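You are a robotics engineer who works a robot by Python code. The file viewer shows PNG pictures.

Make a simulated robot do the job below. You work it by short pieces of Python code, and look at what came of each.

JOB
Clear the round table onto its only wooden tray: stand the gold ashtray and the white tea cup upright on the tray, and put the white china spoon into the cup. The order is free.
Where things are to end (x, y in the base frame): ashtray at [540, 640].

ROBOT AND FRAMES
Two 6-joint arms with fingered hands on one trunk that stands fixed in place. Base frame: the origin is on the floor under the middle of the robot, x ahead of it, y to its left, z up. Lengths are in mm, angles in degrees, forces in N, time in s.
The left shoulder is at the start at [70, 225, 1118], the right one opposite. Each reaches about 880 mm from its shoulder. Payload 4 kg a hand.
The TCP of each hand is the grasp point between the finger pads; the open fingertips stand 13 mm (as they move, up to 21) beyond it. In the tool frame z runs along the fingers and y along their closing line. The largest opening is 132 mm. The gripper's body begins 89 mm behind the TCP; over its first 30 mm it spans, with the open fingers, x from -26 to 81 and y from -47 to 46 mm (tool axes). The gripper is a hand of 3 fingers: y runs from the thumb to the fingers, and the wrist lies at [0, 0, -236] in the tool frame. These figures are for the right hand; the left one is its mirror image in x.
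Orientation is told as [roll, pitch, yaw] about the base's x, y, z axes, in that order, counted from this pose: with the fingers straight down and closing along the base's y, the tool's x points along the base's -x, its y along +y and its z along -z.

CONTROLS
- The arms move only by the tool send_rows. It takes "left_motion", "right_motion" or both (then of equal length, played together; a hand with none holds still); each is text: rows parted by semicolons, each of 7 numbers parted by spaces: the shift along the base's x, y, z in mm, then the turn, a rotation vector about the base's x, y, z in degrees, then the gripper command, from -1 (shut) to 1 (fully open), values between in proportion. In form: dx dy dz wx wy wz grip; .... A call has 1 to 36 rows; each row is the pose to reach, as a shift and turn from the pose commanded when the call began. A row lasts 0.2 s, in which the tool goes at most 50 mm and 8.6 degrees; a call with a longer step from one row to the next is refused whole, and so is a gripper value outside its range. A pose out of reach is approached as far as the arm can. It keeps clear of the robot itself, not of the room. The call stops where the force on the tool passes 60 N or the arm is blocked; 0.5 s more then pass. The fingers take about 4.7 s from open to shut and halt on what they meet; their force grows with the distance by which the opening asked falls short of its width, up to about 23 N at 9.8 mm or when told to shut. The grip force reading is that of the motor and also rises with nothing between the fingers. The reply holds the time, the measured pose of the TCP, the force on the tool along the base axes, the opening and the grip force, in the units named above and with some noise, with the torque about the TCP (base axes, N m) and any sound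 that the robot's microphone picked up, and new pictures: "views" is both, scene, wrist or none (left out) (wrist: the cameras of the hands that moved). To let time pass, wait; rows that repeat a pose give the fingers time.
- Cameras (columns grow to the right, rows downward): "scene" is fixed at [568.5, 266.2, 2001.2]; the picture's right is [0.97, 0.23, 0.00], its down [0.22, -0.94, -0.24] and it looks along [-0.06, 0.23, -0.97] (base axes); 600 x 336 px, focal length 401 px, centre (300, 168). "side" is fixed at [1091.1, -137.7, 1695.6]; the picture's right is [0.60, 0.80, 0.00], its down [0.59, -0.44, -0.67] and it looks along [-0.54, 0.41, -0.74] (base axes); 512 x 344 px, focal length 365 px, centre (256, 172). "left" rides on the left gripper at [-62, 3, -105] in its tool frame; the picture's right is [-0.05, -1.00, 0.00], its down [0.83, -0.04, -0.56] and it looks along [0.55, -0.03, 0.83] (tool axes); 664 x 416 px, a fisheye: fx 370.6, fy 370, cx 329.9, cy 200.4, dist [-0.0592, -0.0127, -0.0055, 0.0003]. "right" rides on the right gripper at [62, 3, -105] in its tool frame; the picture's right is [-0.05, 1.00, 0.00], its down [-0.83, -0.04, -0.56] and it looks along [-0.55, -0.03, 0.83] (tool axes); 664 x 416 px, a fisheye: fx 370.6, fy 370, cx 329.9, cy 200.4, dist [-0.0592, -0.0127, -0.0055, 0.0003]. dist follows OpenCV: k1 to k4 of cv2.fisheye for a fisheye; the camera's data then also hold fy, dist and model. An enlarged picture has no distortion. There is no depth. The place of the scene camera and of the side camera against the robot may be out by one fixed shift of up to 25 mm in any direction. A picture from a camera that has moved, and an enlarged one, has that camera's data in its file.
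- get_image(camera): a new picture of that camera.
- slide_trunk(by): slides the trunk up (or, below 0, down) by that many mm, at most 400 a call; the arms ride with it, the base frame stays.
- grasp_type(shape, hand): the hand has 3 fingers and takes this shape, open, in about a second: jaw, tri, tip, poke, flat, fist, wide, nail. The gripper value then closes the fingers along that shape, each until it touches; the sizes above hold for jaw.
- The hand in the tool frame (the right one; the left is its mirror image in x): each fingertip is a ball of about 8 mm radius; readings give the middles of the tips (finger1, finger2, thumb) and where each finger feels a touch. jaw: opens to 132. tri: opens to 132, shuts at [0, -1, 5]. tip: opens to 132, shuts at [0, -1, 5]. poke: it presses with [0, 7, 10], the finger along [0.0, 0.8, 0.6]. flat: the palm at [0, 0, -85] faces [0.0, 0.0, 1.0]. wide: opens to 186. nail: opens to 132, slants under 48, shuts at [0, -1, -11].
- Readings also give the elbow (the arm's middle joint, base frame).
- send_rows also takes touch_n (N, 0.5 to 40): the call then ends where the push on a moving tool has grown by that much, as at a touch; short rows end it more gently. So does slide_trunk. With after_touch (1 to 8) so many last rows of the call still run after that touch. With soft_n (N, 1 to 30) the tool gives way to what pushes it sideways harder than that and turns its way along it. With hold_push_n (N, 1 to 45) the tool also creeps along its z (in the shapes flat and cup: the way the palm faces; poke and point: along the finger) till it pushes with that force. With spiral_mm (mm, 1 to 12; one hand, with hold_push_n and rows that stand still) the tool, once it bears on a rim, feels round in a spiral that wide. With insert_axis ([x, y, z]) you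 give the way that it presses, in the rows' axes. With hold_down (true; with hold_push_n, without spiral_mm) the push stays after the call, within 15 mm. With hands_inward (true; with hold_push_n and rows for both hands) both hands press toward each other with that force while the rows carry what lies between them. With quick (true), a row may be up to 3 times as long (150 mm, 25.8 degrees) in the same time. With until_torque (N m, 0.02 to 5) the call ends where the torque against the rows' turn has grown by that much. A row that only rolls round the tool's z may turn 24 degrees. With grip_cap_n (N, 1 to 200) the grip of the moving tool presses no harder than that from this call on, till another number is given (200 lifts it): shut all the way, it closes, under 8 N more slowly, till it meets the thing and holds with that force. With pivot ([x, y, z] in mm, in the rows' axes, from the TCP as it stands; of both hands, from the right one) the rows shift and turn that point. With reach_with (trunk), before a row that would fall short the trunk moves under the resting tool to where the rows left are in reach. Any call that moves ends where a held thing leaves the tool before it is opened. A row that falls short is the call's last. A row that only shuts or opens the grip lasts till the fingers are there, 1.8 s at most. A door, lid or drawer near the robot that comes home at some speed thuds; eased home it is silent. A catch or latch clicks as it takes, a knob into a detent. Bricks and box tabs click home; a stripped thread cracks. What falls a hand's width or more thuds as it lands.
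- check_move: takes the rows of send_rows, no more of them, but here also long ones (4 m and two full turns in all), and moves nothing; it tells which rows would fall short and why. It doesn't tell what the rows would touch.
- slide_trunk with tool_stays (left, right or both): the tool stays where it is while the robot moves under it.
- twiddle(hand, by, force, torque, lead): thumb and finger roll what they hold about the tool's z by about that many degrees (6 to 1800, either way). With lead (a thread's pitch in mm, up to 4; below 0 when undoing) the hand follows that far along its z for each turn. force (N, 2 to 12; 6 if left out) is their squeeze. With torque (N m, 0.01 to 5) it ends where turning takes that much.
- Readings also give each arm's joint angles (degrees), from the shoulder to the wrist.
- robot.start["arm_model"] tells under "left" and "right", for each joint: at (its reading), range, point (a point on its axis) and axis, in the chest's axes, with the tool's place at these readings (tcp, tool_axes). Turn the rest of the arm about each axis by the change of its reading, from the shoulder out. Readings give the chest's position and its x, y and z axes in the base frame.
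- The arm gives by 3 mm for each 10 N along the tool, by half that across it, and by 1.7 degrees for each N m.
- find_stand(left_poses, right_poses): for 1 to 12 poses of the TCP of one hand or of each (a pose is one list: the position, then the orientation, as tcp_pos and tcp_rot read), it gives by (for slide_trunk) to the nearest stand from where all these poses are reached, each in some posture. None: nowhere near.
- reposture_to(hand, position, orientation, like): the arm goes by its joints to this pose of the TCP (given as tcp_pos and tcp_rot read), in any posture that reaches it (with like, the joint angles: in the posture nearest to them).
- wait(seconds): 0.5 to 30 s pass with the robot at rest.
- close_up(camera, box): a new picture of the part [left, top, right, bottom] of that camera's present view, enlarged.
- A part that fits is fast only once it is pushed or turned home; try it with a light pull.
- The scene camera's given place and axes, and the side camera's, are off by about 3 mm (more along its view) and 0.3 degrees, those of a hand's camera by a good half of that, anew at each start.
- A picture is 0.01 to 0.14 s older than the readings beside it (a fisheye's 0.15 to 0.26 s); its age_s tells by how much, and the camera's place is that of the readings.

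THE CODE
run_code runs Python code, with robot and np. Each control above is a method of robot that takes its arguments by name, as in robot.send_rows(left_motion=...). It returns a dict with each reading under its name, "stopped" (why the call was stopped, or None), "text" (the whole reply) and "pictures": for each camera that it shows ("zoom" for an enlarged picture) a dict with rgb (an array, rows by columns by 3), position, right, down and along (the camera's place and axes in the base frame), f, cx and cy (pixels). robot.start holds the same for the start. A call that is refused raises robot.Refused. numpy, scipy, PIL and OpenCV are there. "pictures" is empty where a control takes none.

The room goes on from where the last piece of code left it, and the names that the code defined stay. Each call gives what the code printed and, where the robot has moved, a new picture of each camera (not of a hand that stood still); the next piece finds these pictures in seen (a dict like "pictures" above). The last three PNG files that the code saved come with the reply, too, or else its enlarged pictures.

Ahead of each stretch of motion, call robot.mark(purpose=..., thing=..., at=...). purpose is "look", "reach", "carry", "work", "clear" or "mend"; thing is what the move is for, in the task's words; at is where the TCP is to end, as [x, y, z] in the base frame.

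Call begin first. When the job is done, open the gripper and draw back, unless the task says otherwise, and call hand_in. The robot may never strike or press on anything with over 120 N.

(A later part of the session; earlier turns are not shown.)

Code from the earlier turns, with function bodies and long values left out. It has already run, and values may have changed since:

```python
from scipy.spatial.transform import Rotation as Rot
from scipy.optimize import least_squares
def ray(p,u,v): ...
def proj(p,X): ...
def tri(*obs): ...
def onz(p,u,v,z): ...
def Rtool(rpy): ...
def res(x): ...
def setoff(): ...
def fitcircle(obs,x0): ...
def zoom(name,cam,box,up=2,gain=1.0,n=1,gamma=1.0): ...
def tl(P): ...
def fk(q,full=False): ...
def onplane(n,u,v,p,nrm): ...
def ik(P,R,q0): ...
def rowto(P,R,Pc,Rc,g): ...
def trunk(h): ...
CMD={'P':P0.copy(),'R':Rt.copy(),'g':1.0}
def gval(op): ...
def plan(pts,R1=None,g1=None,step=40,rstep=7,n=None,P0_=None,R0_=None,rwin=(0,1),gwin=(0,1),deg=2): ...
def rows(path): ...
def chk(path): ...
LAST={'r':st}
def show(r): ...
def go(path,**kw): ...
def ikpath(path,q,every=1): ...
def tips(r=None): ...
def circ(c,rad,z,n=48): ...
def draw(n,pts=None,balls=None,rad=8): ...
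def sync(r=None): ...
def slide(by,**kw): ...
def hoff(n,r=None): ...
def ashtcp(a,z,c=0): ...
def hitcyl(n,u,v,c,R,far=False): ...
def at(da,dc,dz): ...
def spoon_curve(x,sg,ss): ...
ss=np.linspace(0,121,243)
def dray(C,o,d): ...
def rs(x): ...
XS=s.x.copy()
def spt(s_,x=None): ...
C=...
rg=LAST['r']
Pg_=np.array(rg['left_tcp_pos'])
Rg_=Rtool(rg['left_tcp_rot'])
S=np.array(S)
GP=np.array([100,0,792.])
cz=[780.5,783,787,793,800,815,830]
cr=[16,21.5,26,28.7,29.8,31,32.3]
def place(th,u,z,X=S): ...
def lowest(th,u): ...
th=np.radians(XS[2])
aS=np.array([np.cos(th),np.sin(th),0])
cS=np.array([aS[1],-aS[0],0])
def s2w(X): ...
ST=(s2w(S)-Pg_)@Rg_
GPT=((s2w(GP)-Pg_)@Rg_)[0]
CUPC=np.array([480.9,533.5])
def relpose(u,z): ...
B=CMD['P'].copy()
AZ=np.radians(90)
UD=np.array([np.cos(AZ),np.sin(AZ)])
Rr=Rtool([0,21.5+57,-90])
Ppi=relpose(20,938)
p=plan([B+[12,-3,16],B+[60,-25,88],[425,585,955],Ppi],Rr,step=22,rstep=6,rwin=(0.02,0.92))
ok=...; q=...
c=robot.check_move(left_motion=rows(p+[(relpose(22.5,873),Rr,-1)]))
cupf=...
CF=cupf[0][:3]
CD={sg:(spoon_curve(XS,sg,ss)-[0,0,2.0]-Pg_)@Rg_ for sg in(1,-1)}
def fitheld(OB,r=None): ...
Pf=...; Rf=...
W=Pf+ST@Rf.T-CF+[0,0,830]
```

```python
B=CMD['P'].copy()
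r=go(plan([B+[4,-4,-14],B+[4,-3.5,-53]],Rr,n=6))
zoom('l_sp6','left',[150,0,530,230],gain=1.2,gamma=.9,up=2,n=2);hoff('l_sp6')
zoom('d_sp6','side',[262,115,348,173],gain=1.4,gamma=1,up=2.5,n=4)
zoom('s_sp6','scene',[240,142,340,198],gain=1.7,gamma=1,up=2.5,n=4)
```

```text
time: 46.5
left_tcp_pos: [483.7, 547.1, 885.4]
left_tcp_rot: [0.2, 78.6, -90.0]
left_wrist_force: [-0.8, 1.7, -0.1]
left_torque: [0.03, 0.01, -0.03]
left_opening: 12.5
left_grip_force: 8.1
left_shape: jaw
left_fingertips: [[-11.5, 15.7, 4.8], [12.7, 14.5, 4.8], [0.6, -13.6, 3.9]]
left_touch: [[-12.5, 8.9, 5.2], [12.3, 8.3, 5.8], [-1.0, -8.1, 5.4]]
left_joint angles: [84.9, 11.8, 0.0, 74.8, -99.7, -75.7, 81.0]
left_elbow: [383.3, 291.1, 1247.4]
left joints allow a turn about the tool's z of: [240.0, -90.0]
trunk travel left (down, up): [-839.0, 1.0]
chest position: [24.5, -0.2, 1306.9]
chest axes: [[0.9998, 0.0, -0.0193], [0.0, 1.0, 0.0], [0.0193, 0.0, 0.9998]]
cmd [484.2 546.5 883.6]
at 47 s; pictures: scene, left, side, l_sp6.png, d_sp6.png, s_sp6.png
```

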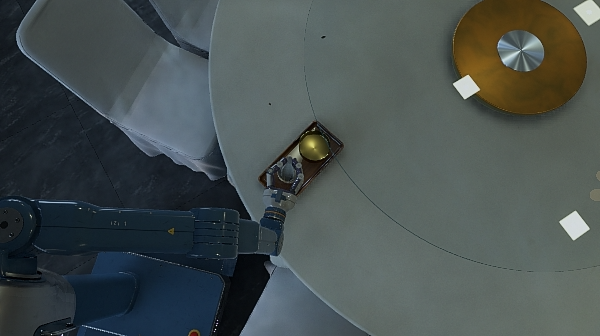

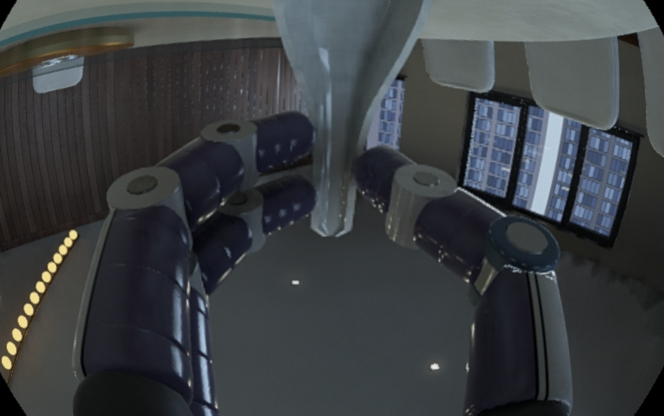

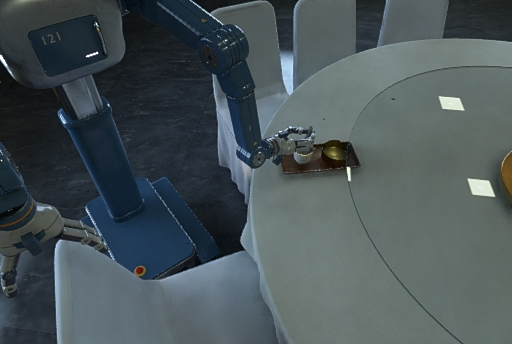

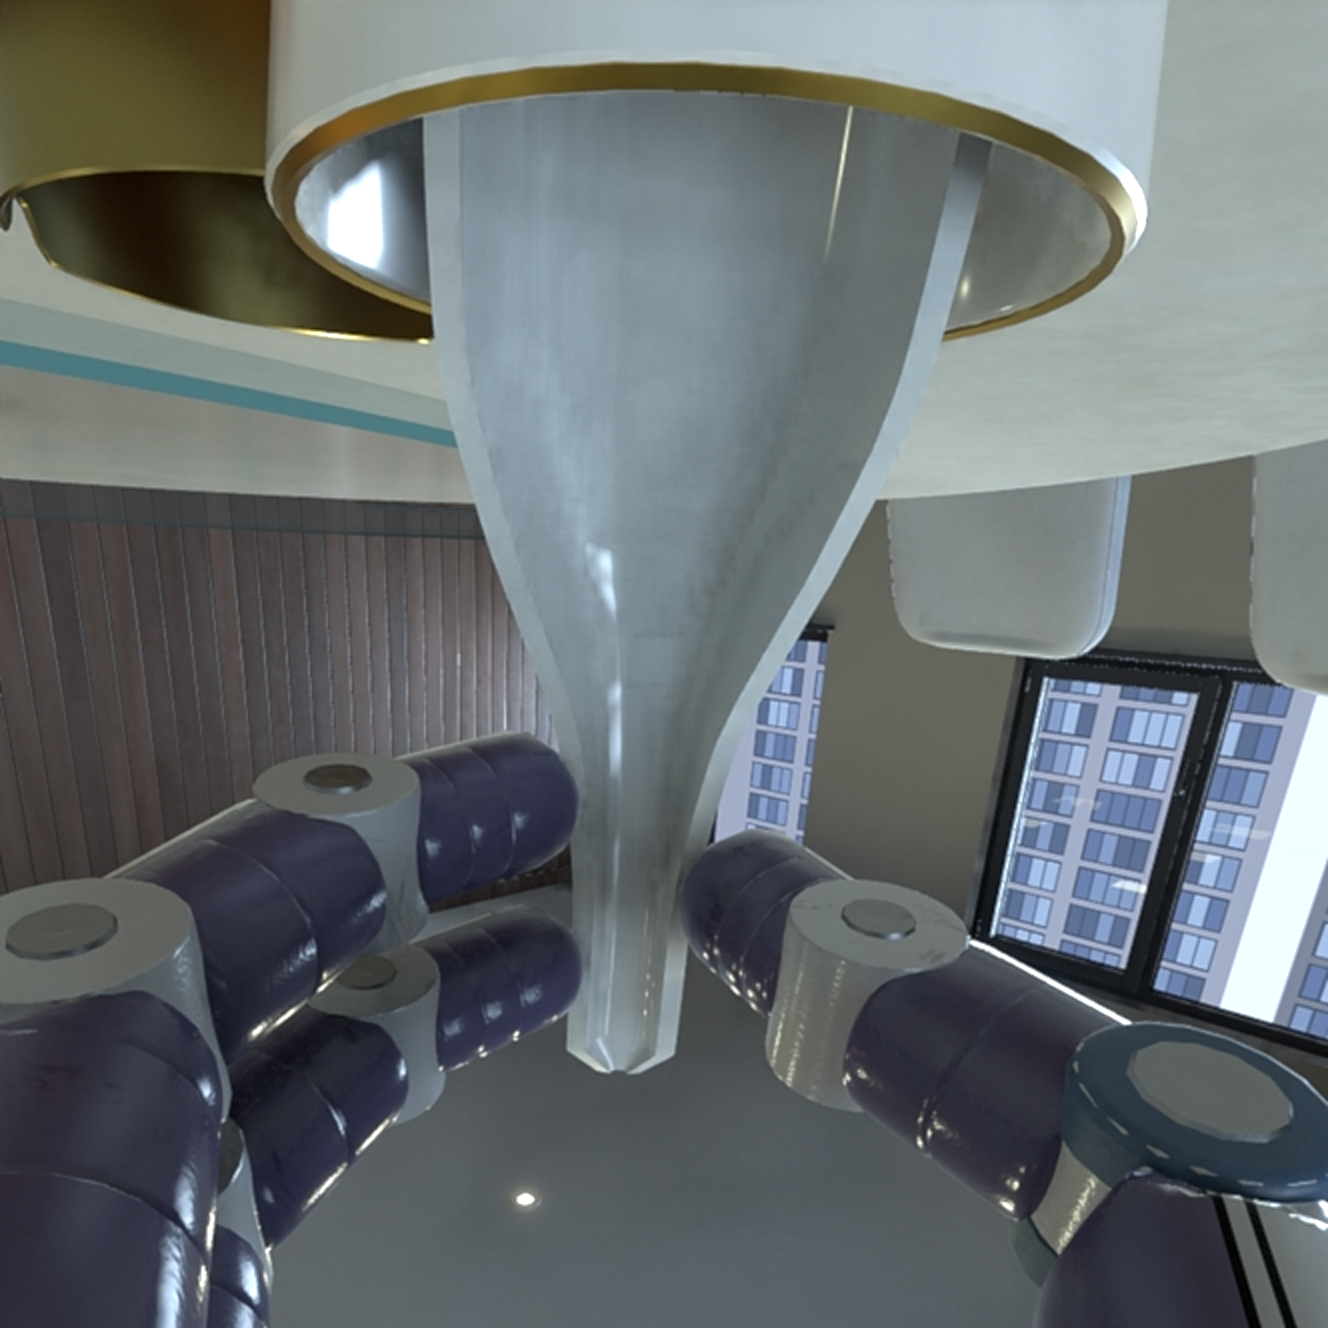

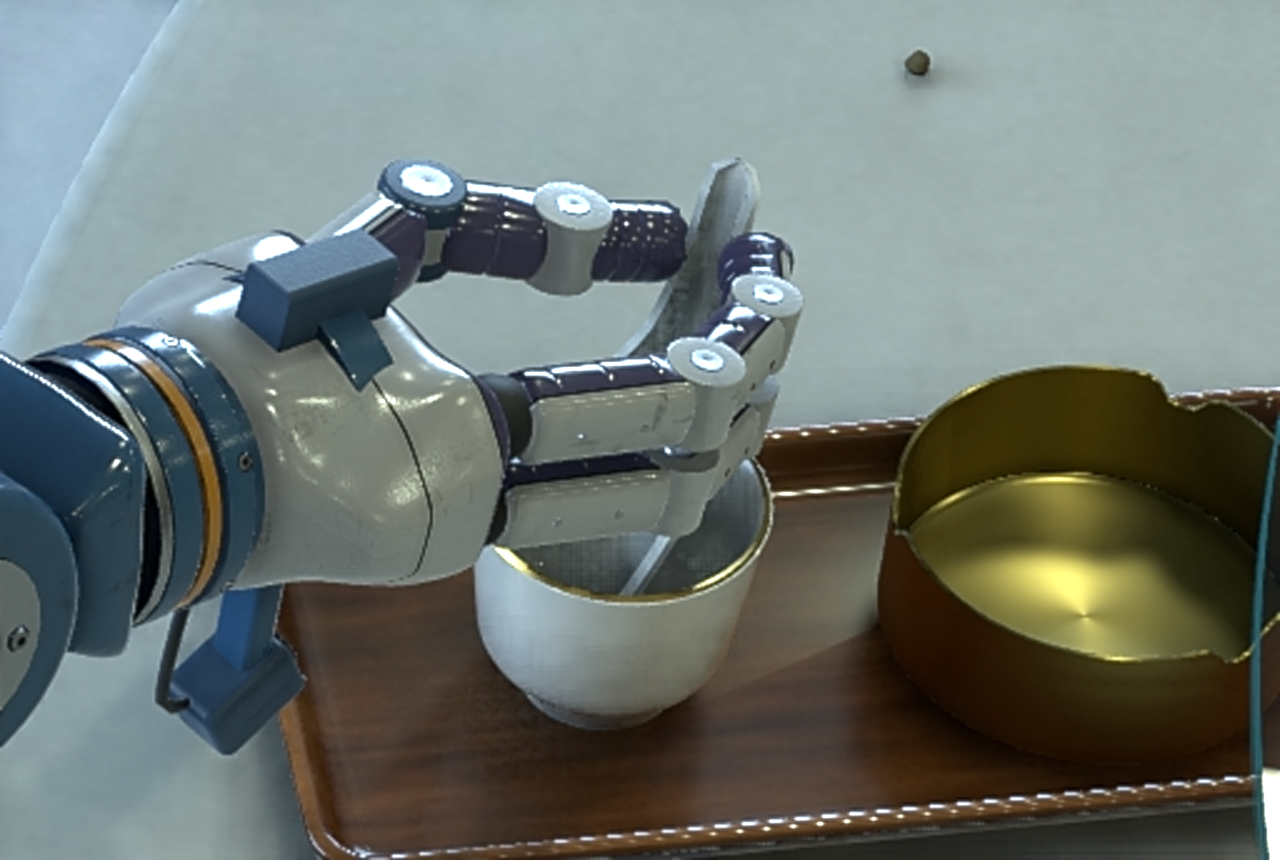

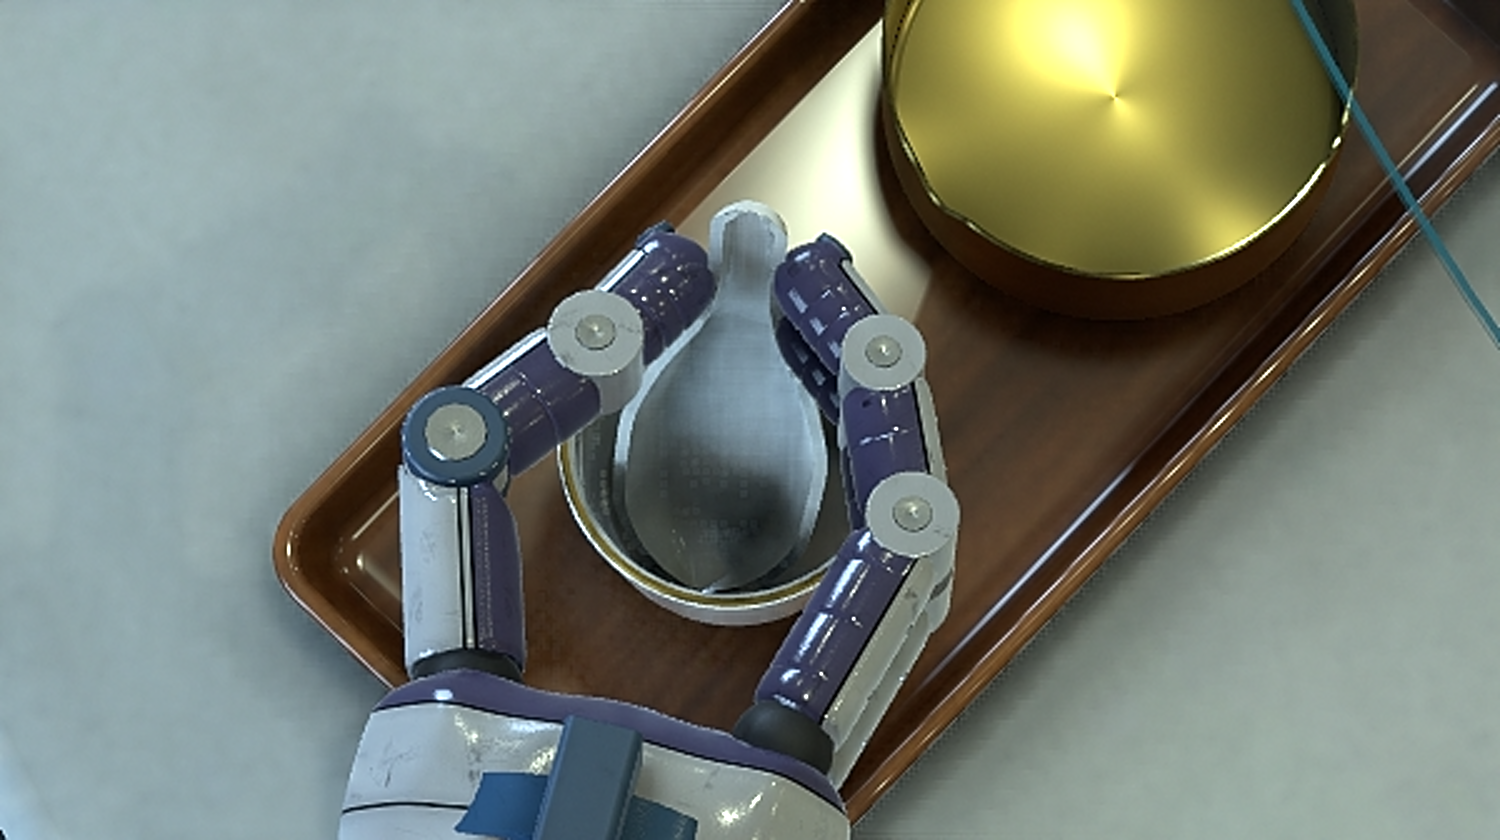

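```python
rim=[(283,190),(330,137),(450,95),(680,77),(880,94),(1040,140),(1125,225),(1070,290),(960,332),(425,305),(340,265)]
s=least_squares(lambda x:[dray(circ(x,33.5,x[2],200),*ray('l_sp6',u,v)) for u,v in rim],[483,534,829]);print('cup',s.x,np.abs(s.fun).max());CH6=s.x
Pf,Rf=fitheld({'l_sp6':{1:[(423,125),(428,270),(440,380),(475,505),(520,630),(556,740),(570,860),(567,1045)],-1:[(990,145),(965,260),(935,360),(885,480),(820,610),(750,720),(712,835),(682,980),(675,1050)]}})
print('grip pt rel cup',Pf+Rf@GPT-CH6)
W=Pf+ST@Rf.T-CH6+[0,0,830]
for dy in(-2,0,2,4):
    rr=np.hypot(W[:,0],W[:,1]+dy);f=np.where(rr>35,0,np.interp(rr,cr,cz));i=np.argmax(f-W[:,2]);k=(S[:,0]>50)&(S[:,0]<72)
    print(dy,'drop',round((W[:,2]-f)[i],1),S[i],'keel r',rr[k].max().round(1))
print('tip by scene',onz('s_sp6',712,590,794)-CF)
```

```text
cup [488.8 464.3 846.5] 3.176412359434867e-13
fit [-1.2 -0.1 -1.   0.3  0.5 -0.1] 0.22318070344895558
grip pt rel cup [-5.6 86.2 39.2]
-2 drop 777.0 [  4.    6.5 771.1] keel r 88.8
0 drop 777.0 [  4.    6.5 771.1] keel r 90.8
2 drop 777.0 [  4.    6.5 771.1] keel r 92.8
4 drop 777.0 [  4.    6.5 771.1] keel r 94.8
tip by scene [  0.2 -24.4 -35.8]
at 47 s; pictures: none, as the robot has not moved
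```

```python
s=least_squares(lambda x:[np.linalg.norm(onz('l_sp6',u,v,x[2])[:2]-x[:2])-33.5 for u,v in rim],[483,532,828]);print('cup',s.x,np.abs(s.fun).max())
def fpx(x):
    Q=proj('l_sp6',circ(x,33.5,x[2],2000));return [np.linalg.norm(Q-uv,axis=1).min() for uv in rim]
s=least_squares(fpx,s.x,diff_step=1e-4);print('cup px',s.x,np.abs(s.fun).max());CH6=s.x
print('grip pt rel cup',Pf+Rf@GPT-CH6)
W=Pf+ST@Rf.T-CH6+[0,0,830]
for dy in(-2,0,2,4):
    rr=np.hypot(W[:,0],W[:,1]+dy);f=np.where(rr>35,0,np.interp(rr,cr,cz));i=np.argmax(f-W[:,2]);k=(S[:,0]>50)&(S[:,0]<72)
    print(dy,'drop',round((W[:,2]-f)[i],1),S[i],'keel r',rr[k].max().round(1))
```

```text
cup [486.6 464.2 846.5] 2.842170943040401e-14
cup px [493.4 382.6 851. ] 131.75709781409049
grip pt rel cup [-10.2 167.9  34.8]
-2 drop 772.6 [  4.    6.5 771.1] keel r 170.5
0 drop 772.6 [  4.    6.5 771.1] keel r 172.5
2 drop 772.6 [  4.    6.5 771.1] keel r 174.4
4 drop 772.6 [  4.    6.5 771.1] keel r 176.4
at 47 s; pictures: none, as the robot has not moved
```

```python
def fpx(d):
    x=np.array([483,532,828.])+d
    Q=proj('l_sp6',circ(x,33.5,x[2],200));Q=np.vstack([Q,Q[:1]]);A=Q[:-1];Bv=Q[1:]-A;out=[]
    for uv in rim:
        t=np.clip(((uv-A)*Bv).sum(1)/(Bv*Bv).sum(1),0,1);E_=A+t[:,None]*Bv-uv;i=np.argmin((E_*E_).sum(1))
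        out.append(np.linalg.norm(E_[i])*np.sign(Bv[i,0]*E_[i,1]-Bv[i,1]*E_[i,0]))
    return out
s=least_squares(fpx,np.zeros(3),bounds=(-12,12));CH6=np.array([483,532,828.])+s.x;print('cup px',CH6,np.abs(s.fun).max())
print('grip pt rel cup',Pf+Rf@GPT-CH6)
W=Pf+ST@Rf.T-CH6+[0,0,830]
for dy in(-2,0,2,4,6):
    rr=np.hypot(W[:,0],W[:,1]+dy);f=np.where(rr>35,0,np.interp(rr,cr,cz));i=np.argmax(f-W[:,2]);k=(S[:,0]>50)&(S[:,0]<72)
    print(dy,'drop',round((W[:,2]-f)[i],1),S[i],'keel r',rr[k].max().round(1))
```

```text
cup px [482.1 531.4 821.5] 3.1871643389928863
grip pt rel cup [ 1.1 19.1 64.2]
-2 drop 12.2 [  0.    4.2 781.5] keel r 22.4
0 drop 16.6 [  0.    4.2 781.5] keel r 24.3
2 drop 18.8 [  0.    4.2 781.5] keel r 26.1
4 drop 20.5 [  0.    2.5 778. ] keel r 28.0
6 drop 21.4 [  0.    2.5 778. ] keel r 29.9
at 47 s; pictures: none, as the robot has not moved
```

```python
B=CMD['P'].copy()
ds=[2.5,5,7.5,9.5,11]+list(np.arange(12,21.1,1.0))
r=go([(B+[-0.3,min(3,d*0.3),-d],Rr,-1) for d in ds],touch_n=1.3)
zoom('l_sp7','left',[150,0,530,230],gain=1.2,gamma=.9,up=2,n=2);hoff('l_sp7')
zoom('d_sp7','side',[262,115,348,173],gain=1.4,gamma=1,up=2.5,n=4)
zoom('s_sp7','scene',[240,142,340,198],gain=1.7,gamma=1,up=2.5,n=4)
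```

```text
time: 50.0
left_tcp_pos: [482.1, 549.0, 864.7]
left_tcp_rot: [0.2, 78.5, -90.1]
left_wrist_force: [0.7, 0.8, 0.7]
left_torque: [0.01, -0.02, -0.01]
left_opening: 12.9
left_grip_force: 8.3
left_shape: jaw
left_fingertips: [[-11.5, 15.7, 4.8], [12.6, 14.6, 4.3], [0.8, -14.7, 3.5]]
left_touch: [[-12.5, 8.5, 5.9], [11.2, 6.5, 5.0], [-0.7, -8.3, 7.2]]
left_joint angles: [81.0, 11.6, 0.0, 70.1, -99.1, -74.8, 80.2]
left_elbow: [378.9, 290.2, 1225.0]
left joints allow a turn about the tool's z of: [240.0, -90.0]
trunk travel left (down, up): [-839.0, 1.0]
chest position: [24.5, -0.2, 1306.8]
chest axes: [[0.9998, 0.0, -0.0193], [0.0, 1.0, -0.0001], [0.0193, 0.0001, 0.9998]]
stopped in row 15 (left hand): the force on the tool changed by as much as was asked; the commanded pose now lies on the row's line, as far along as the tool got
cmd [482.1 549.  864.7]
at 50 s; pictures: scene, left, side, l_sp7.png, d_sp7.png, s_sp7.png
```

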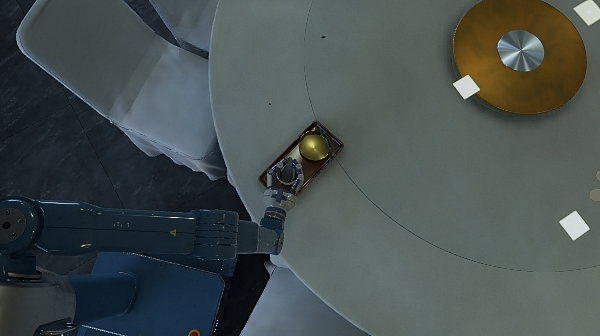

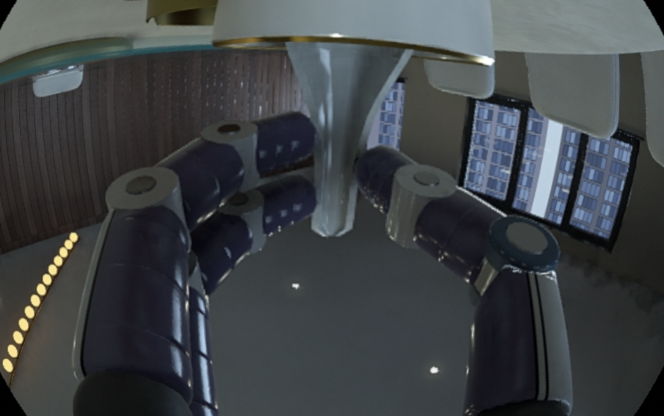

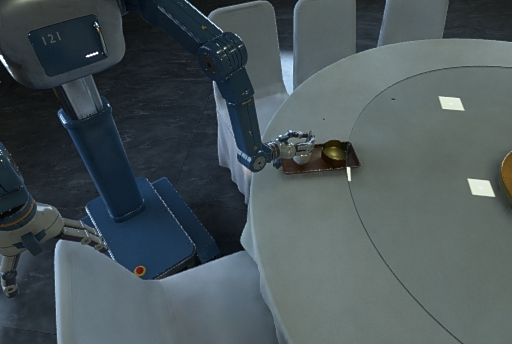

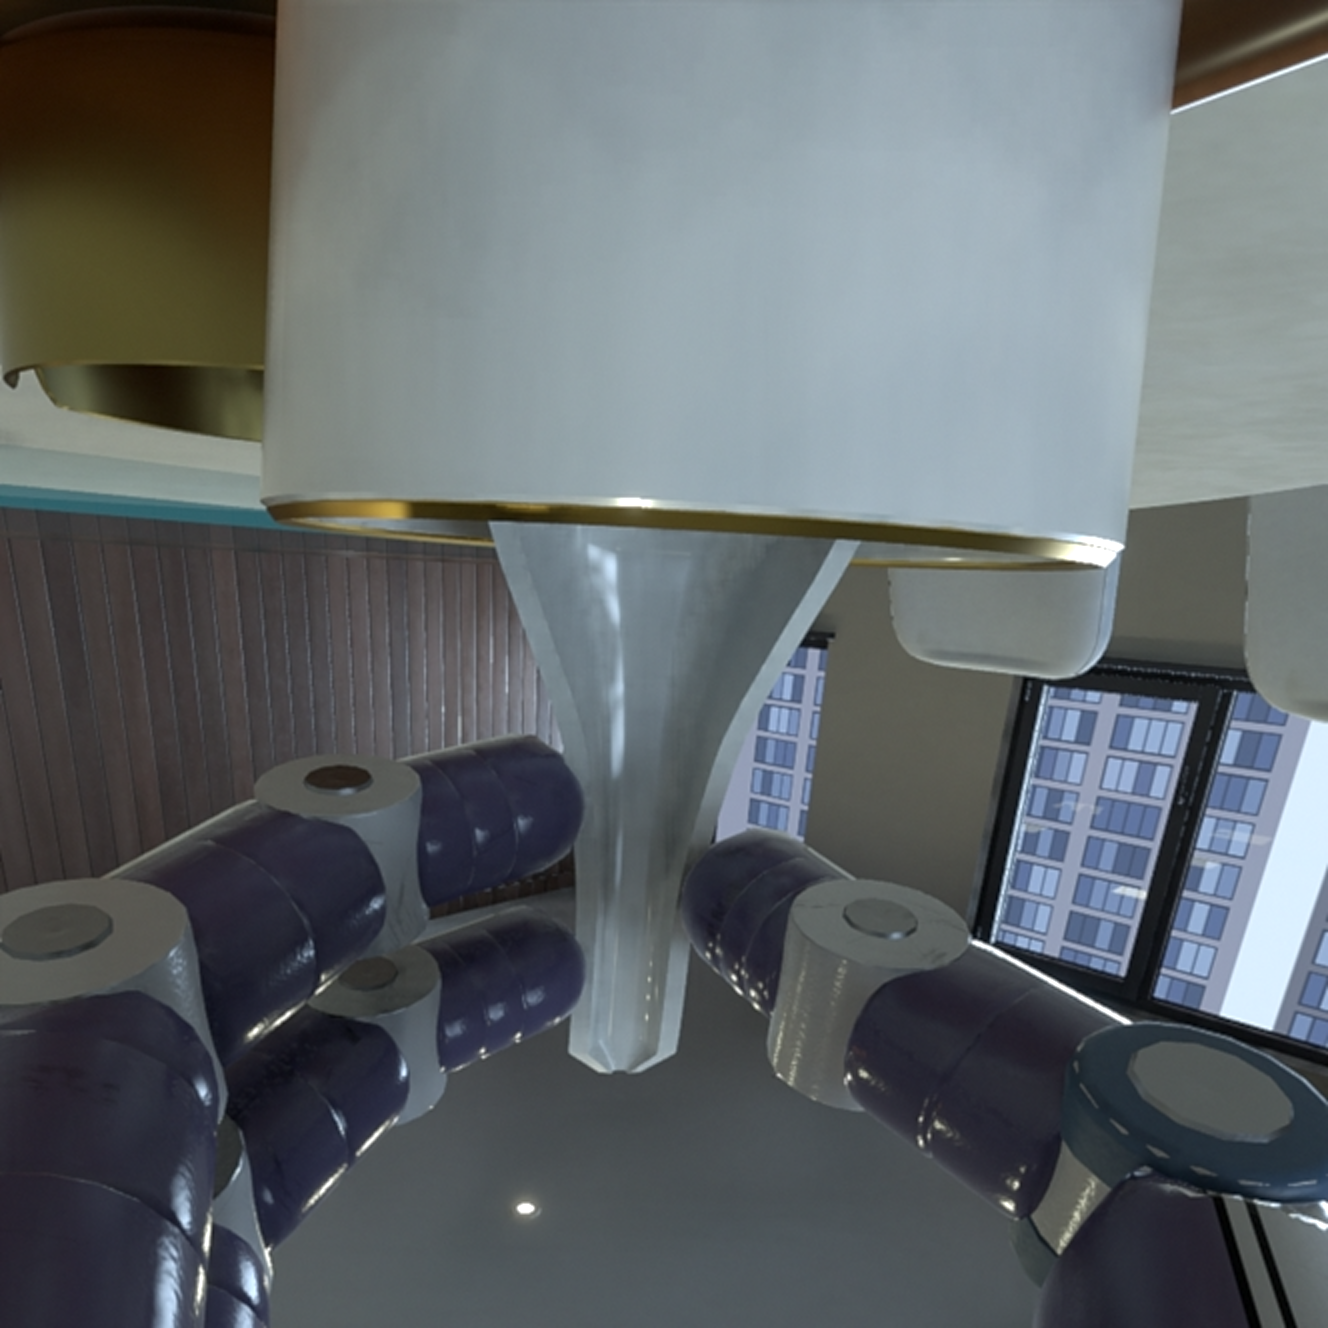

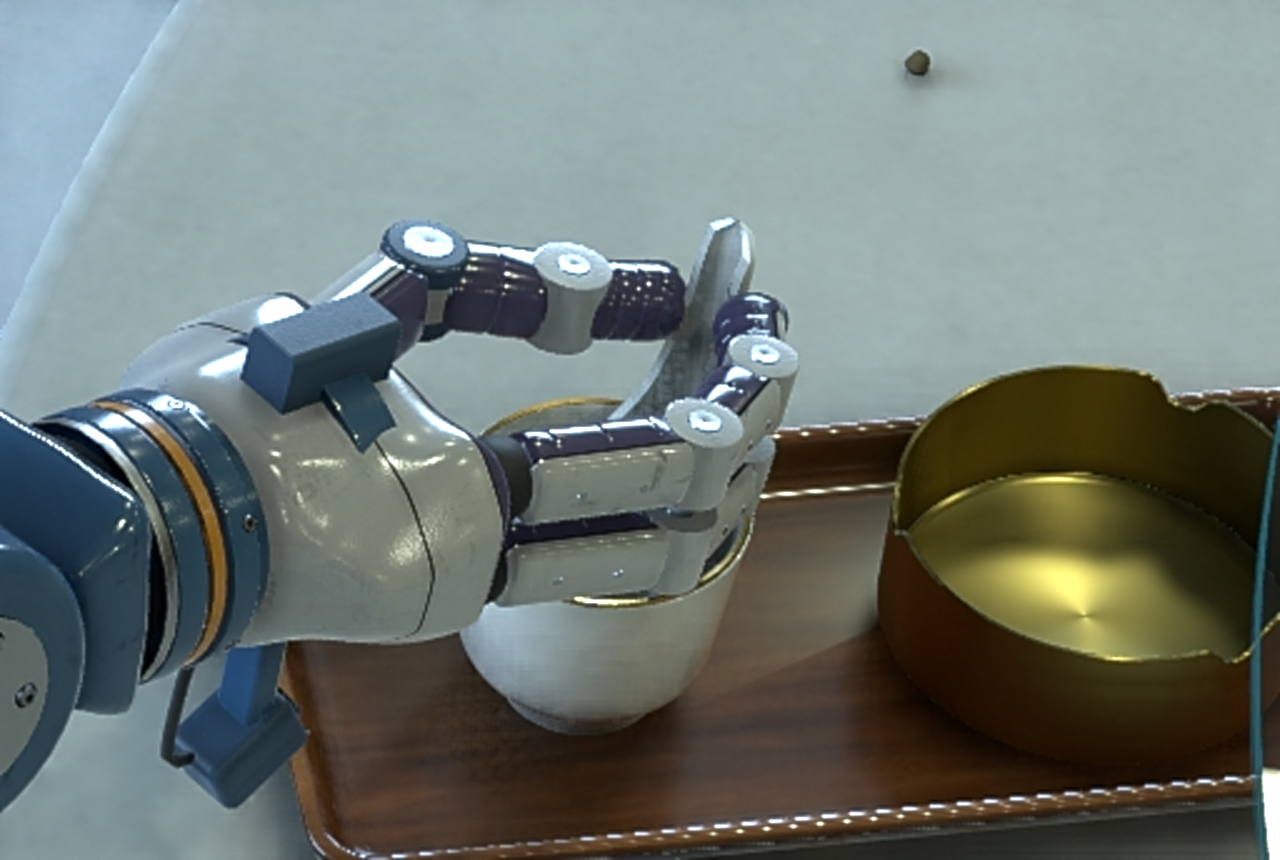

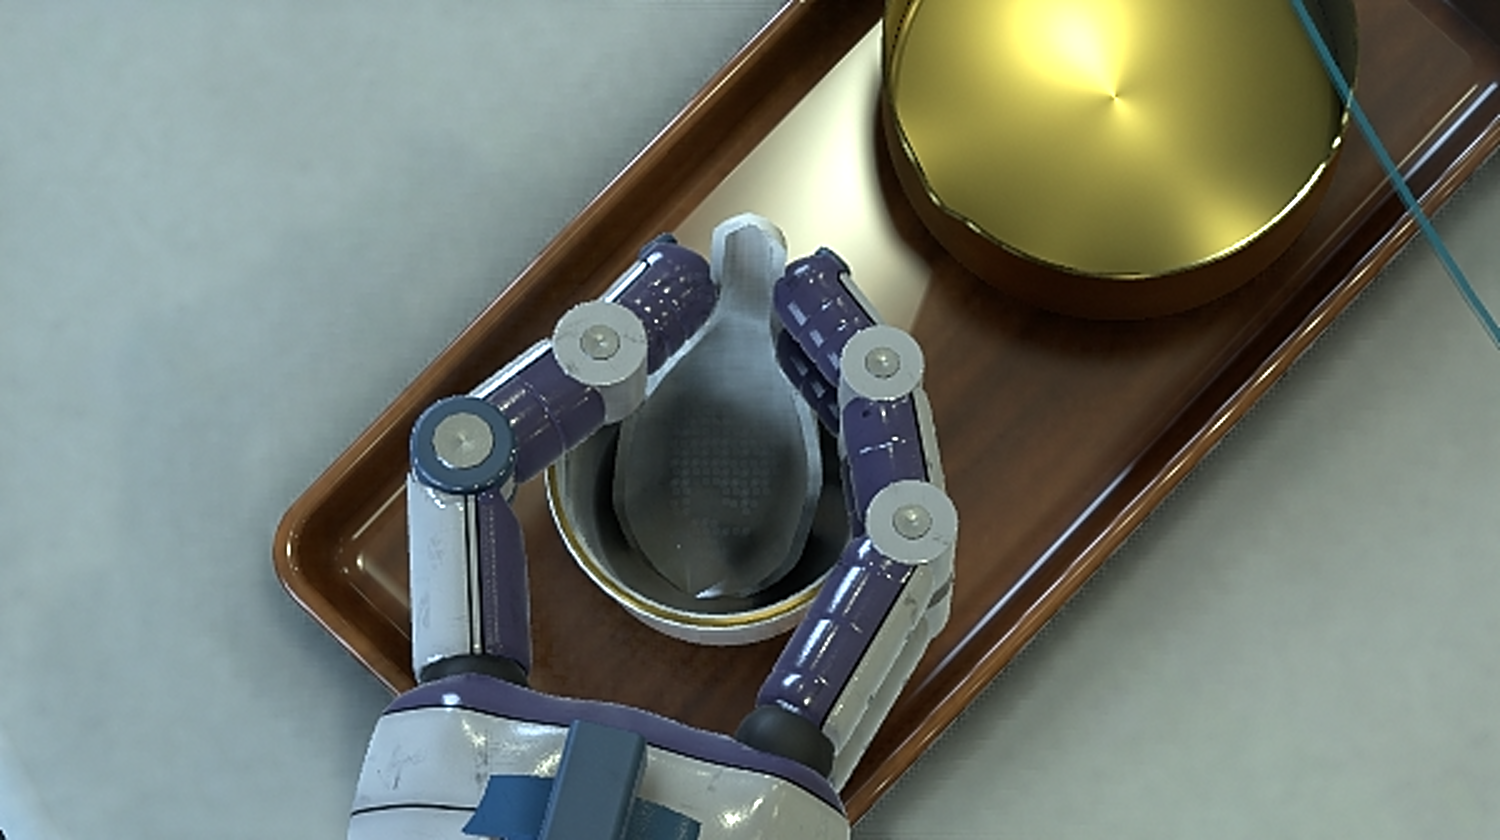

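```python
B=CMD['P'].copy();Rc=CMD['R'].copy()
Pend=np.array([475,500,975.])
robot.mark(purpose='clear',thing='white china spoon',at=Pend.tolist())
r=go([(B,Rc,gval(44))])
zoom('l_sp8','left',[150,0,530,230],gain=1.2,gamma=.9,up=1.5,n=2)
zoom('s_sp8','scene',[240,142,340,198],gain=1.7,gamma=1,up=2,n=2)
```

```text
time: 51.1
left_tcp_pos: [482.1, 549.0, 864.9]
left_tcp_rot: [0.2, 78.5, -90.0]
left_wrist_force: [-0.8, 0.8, -0.3]
left_mean force: [0.24, 0.03, 0.32]
left_torque: [0.02, 0.01, 0.01]
left_opening: 43.9
left_grip_force: 0.1
left_shape: jaw
left_fingertips: [[-12.4, 29.7, 5.1], [12.2, 29.2, 5.3], [-0.2, -31.2, 4.1]]
left_joint angles: [81.0, 11.6, 0.0, 70.1, -99.0, -74.8, 80.2]
left_elbow: [378.8, 290.9, 1227.0]
left joints allow a turn about the tool's z of: [240.0, -90.0]
trunk travel left (down, up): [-839.0, 1.0]
chest position: [24.5, -0.2, 1306.9]
chest axes: [[0.9998, 0.0, -0.0193], [0.0, 1.0, 0.0], [0.0193, 0.0, 0.9998]]
cmd [482.1 549.  864.7]
at 51 s; pictures: scene, left, side, l_sp8.png, s_sp8.png
```

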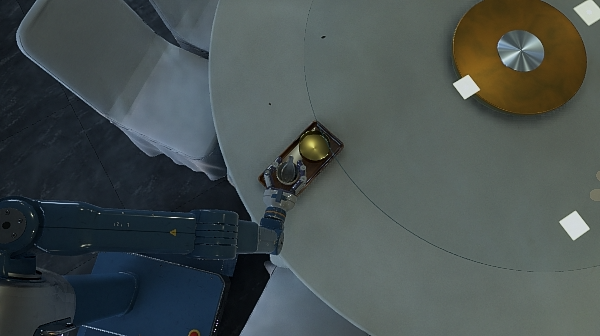

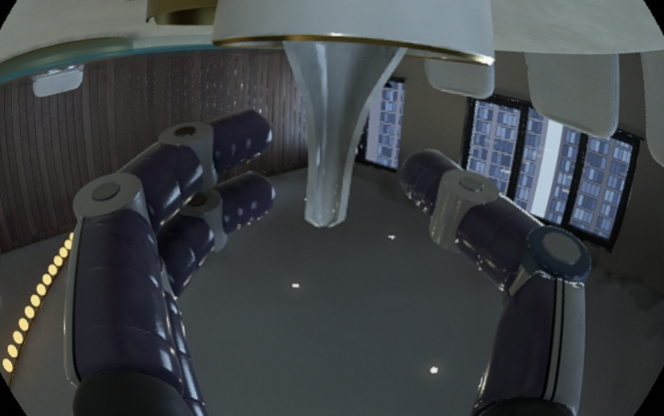

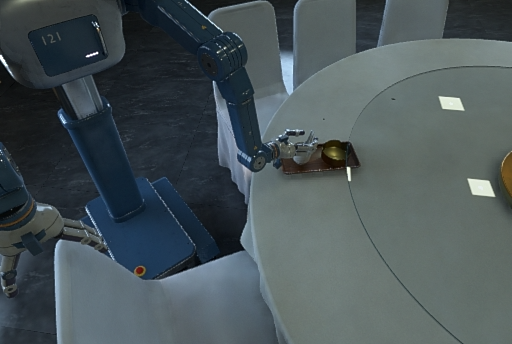

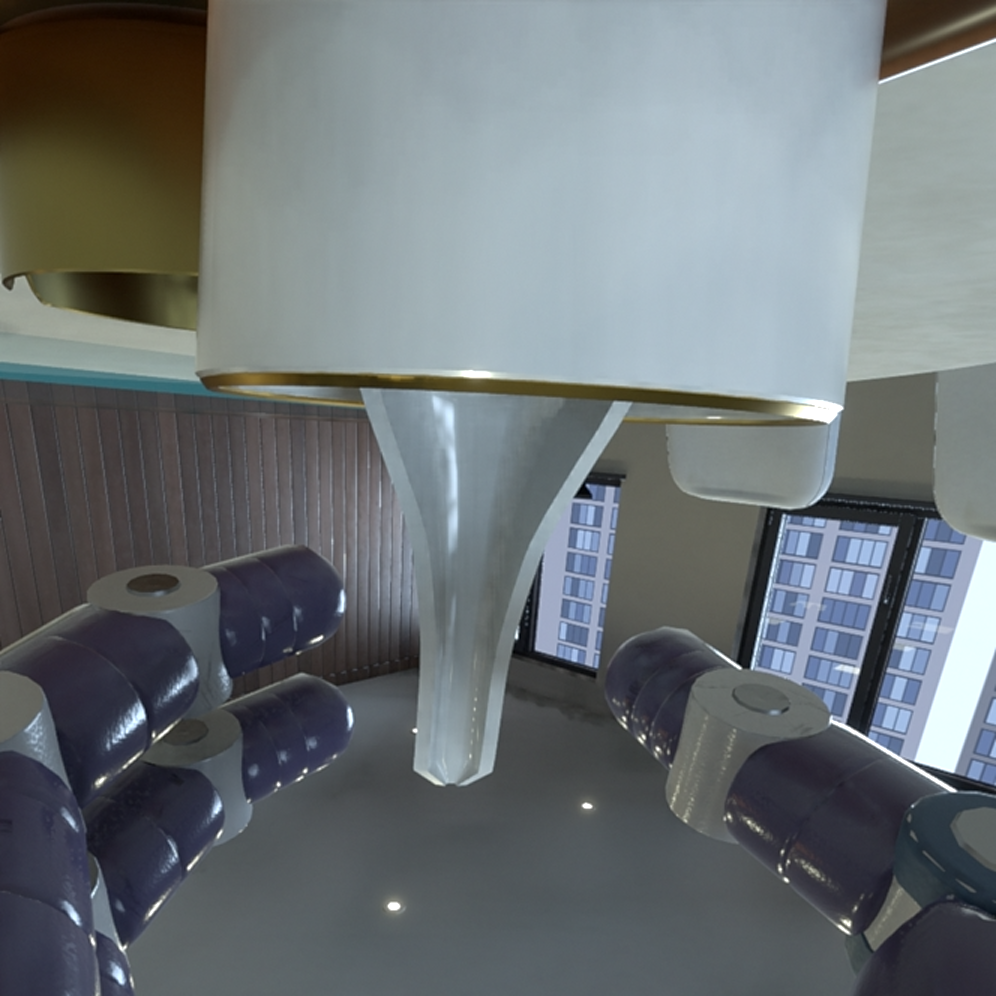

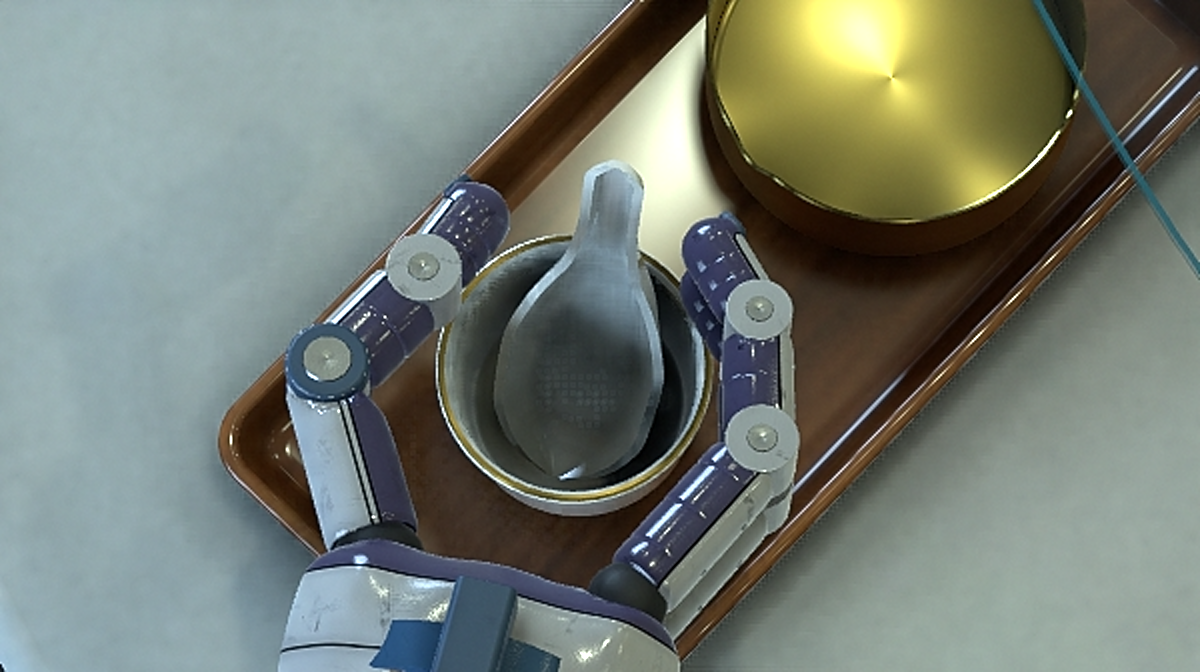

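```python
Pend=np.array([470,470,1000.]);Rend=Rtool([0,62,-98])
p=plan([B+[0,-25,45],Pend],Rend,1.0,n=9,rwin=(0.25,1))
c=robot.check_move(left_motion=rows(p));print(c['text']);ikpath(p,LAST['r']['left_joint angles'],4)
if c['text'].startswith('every'):
    robot.mark(purpose='clear',thing='white china spoon',at=Pend.tolist())
    r=go(p)
    zoom('s_end','scene',[245,115,375,210],gain=1.6,gamma=.8,up=2.5);draw('s_end',np.array([[540,640,773.5]]))
    zoom('d_end','side',[265,110,375,184],gain=1.5,gamma=.8,up=2.5)
```

```text
every row is in reach
left fingertips at the last pose, as now bent (base frame): [[501.0, 465.0, 988.0], [501.0, 476.0, 1010.0], [441.0, 478.0, 999.0]]
0 [482. 546. 869.] [ 82.  11.   0.  72. -99. -75.  81.] 0.0 [ 403.  289. 1225.]
4 [477. 504. 943.] [ 102.   10.    0.   97. -102.  -72.   86.] 0.0 [ 413.  282. 1333.]
8 [ 470.  470. 1000.] [ 119.   10.    0.  114. -105.  -66.   85.] 0.0 [ 391.  281. 1425.]
time: 54.1
left_tcp_pos: [472.2, 468.8, 1002.2]
left_tcp_rot: [0.2, 62.0, -97.6]
left_wrist_force: [0.7, 0.4, -0.8]
left_torque: [-0.01, -0.01, -0.02]
left_opening: 132.1
left_grip_force: 0.1
left_shape: jaw
left_fingertips: [[-11.8, 73.9, 6.1], [12.1, 73.6, 5.2], [0.4, -74.8, 3.8]]
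left_joint angles: [119.0, 9.6, 0.0, 113.7, -103.9, -65.4, 84.6]
left_elbow: [364.0, 282.0, 1434.6]
left joints allow a turn about the tool's z of: [250.0, -90.0]
trunk travel left (down, up): [-839.0, 1.0]
chest position: [24.5, -0.2, 1306.9]
chest axes: [[0.9998, 0.0, -0.0193], [0.0, 1.0, -0.0001], [0.0193, 0.0001, 0.9998]]
cmd [ 470.  470. 1000.]
at 54 s; pictures: scene, left, side, s_end.png, d_end.png
```

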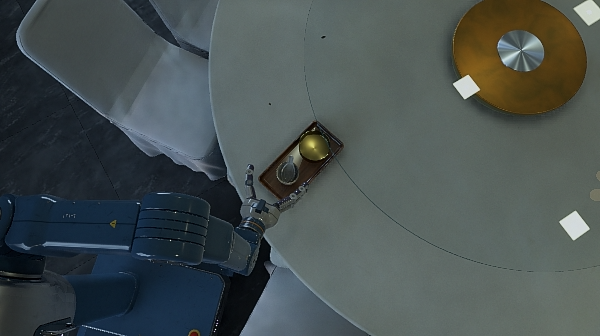

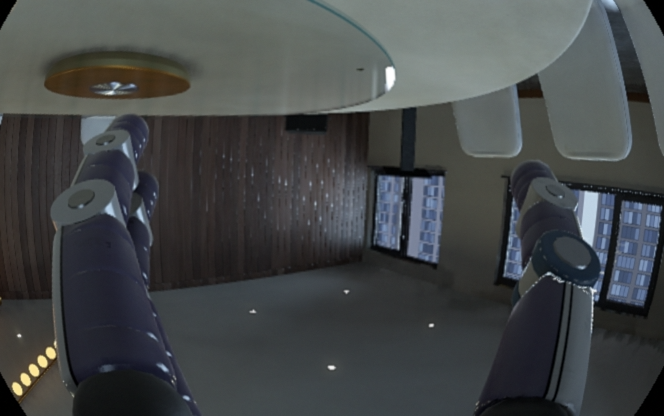

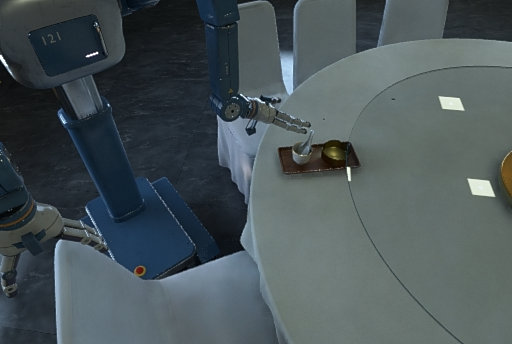

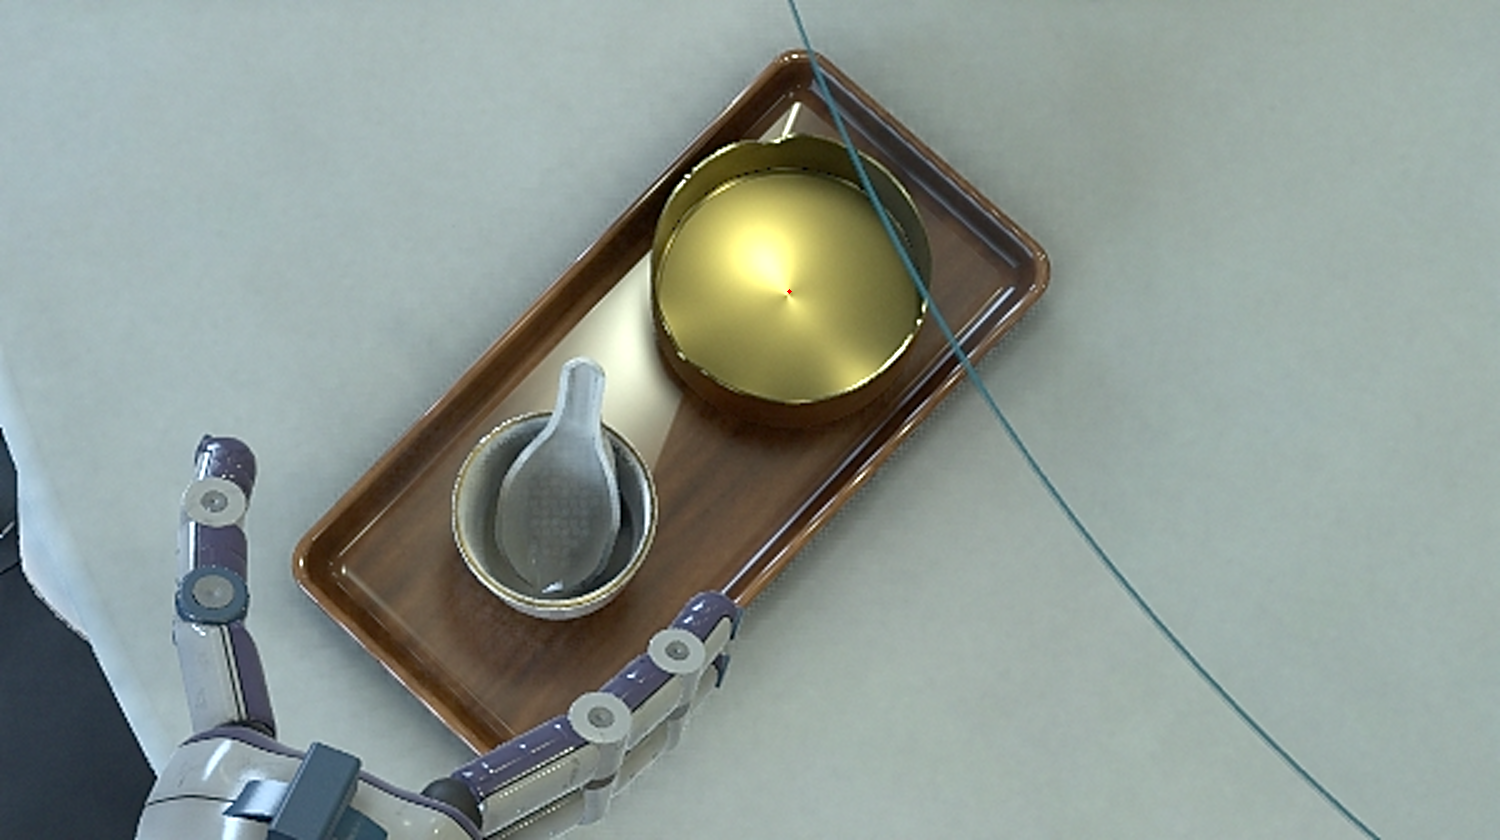

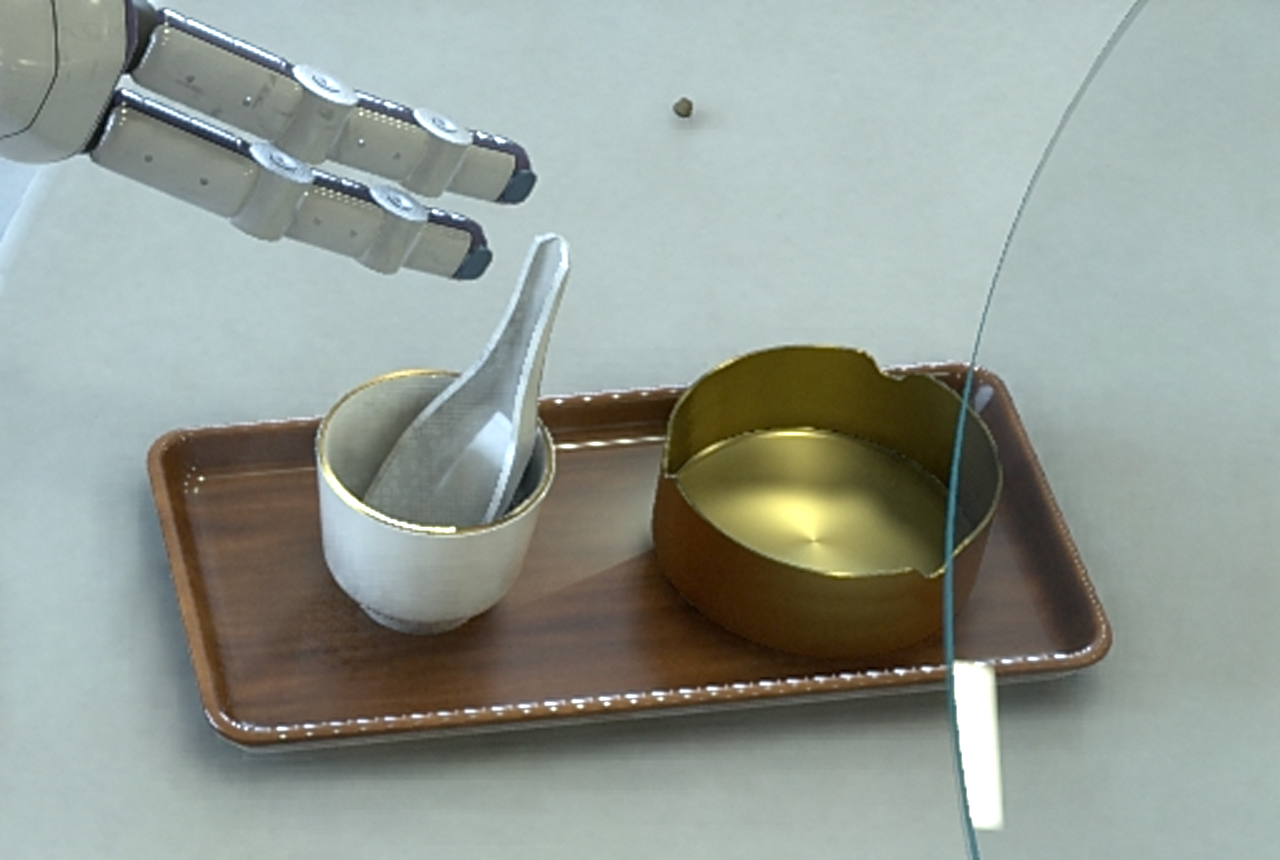

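Request:
hand_in()

```text
Handed in.
```

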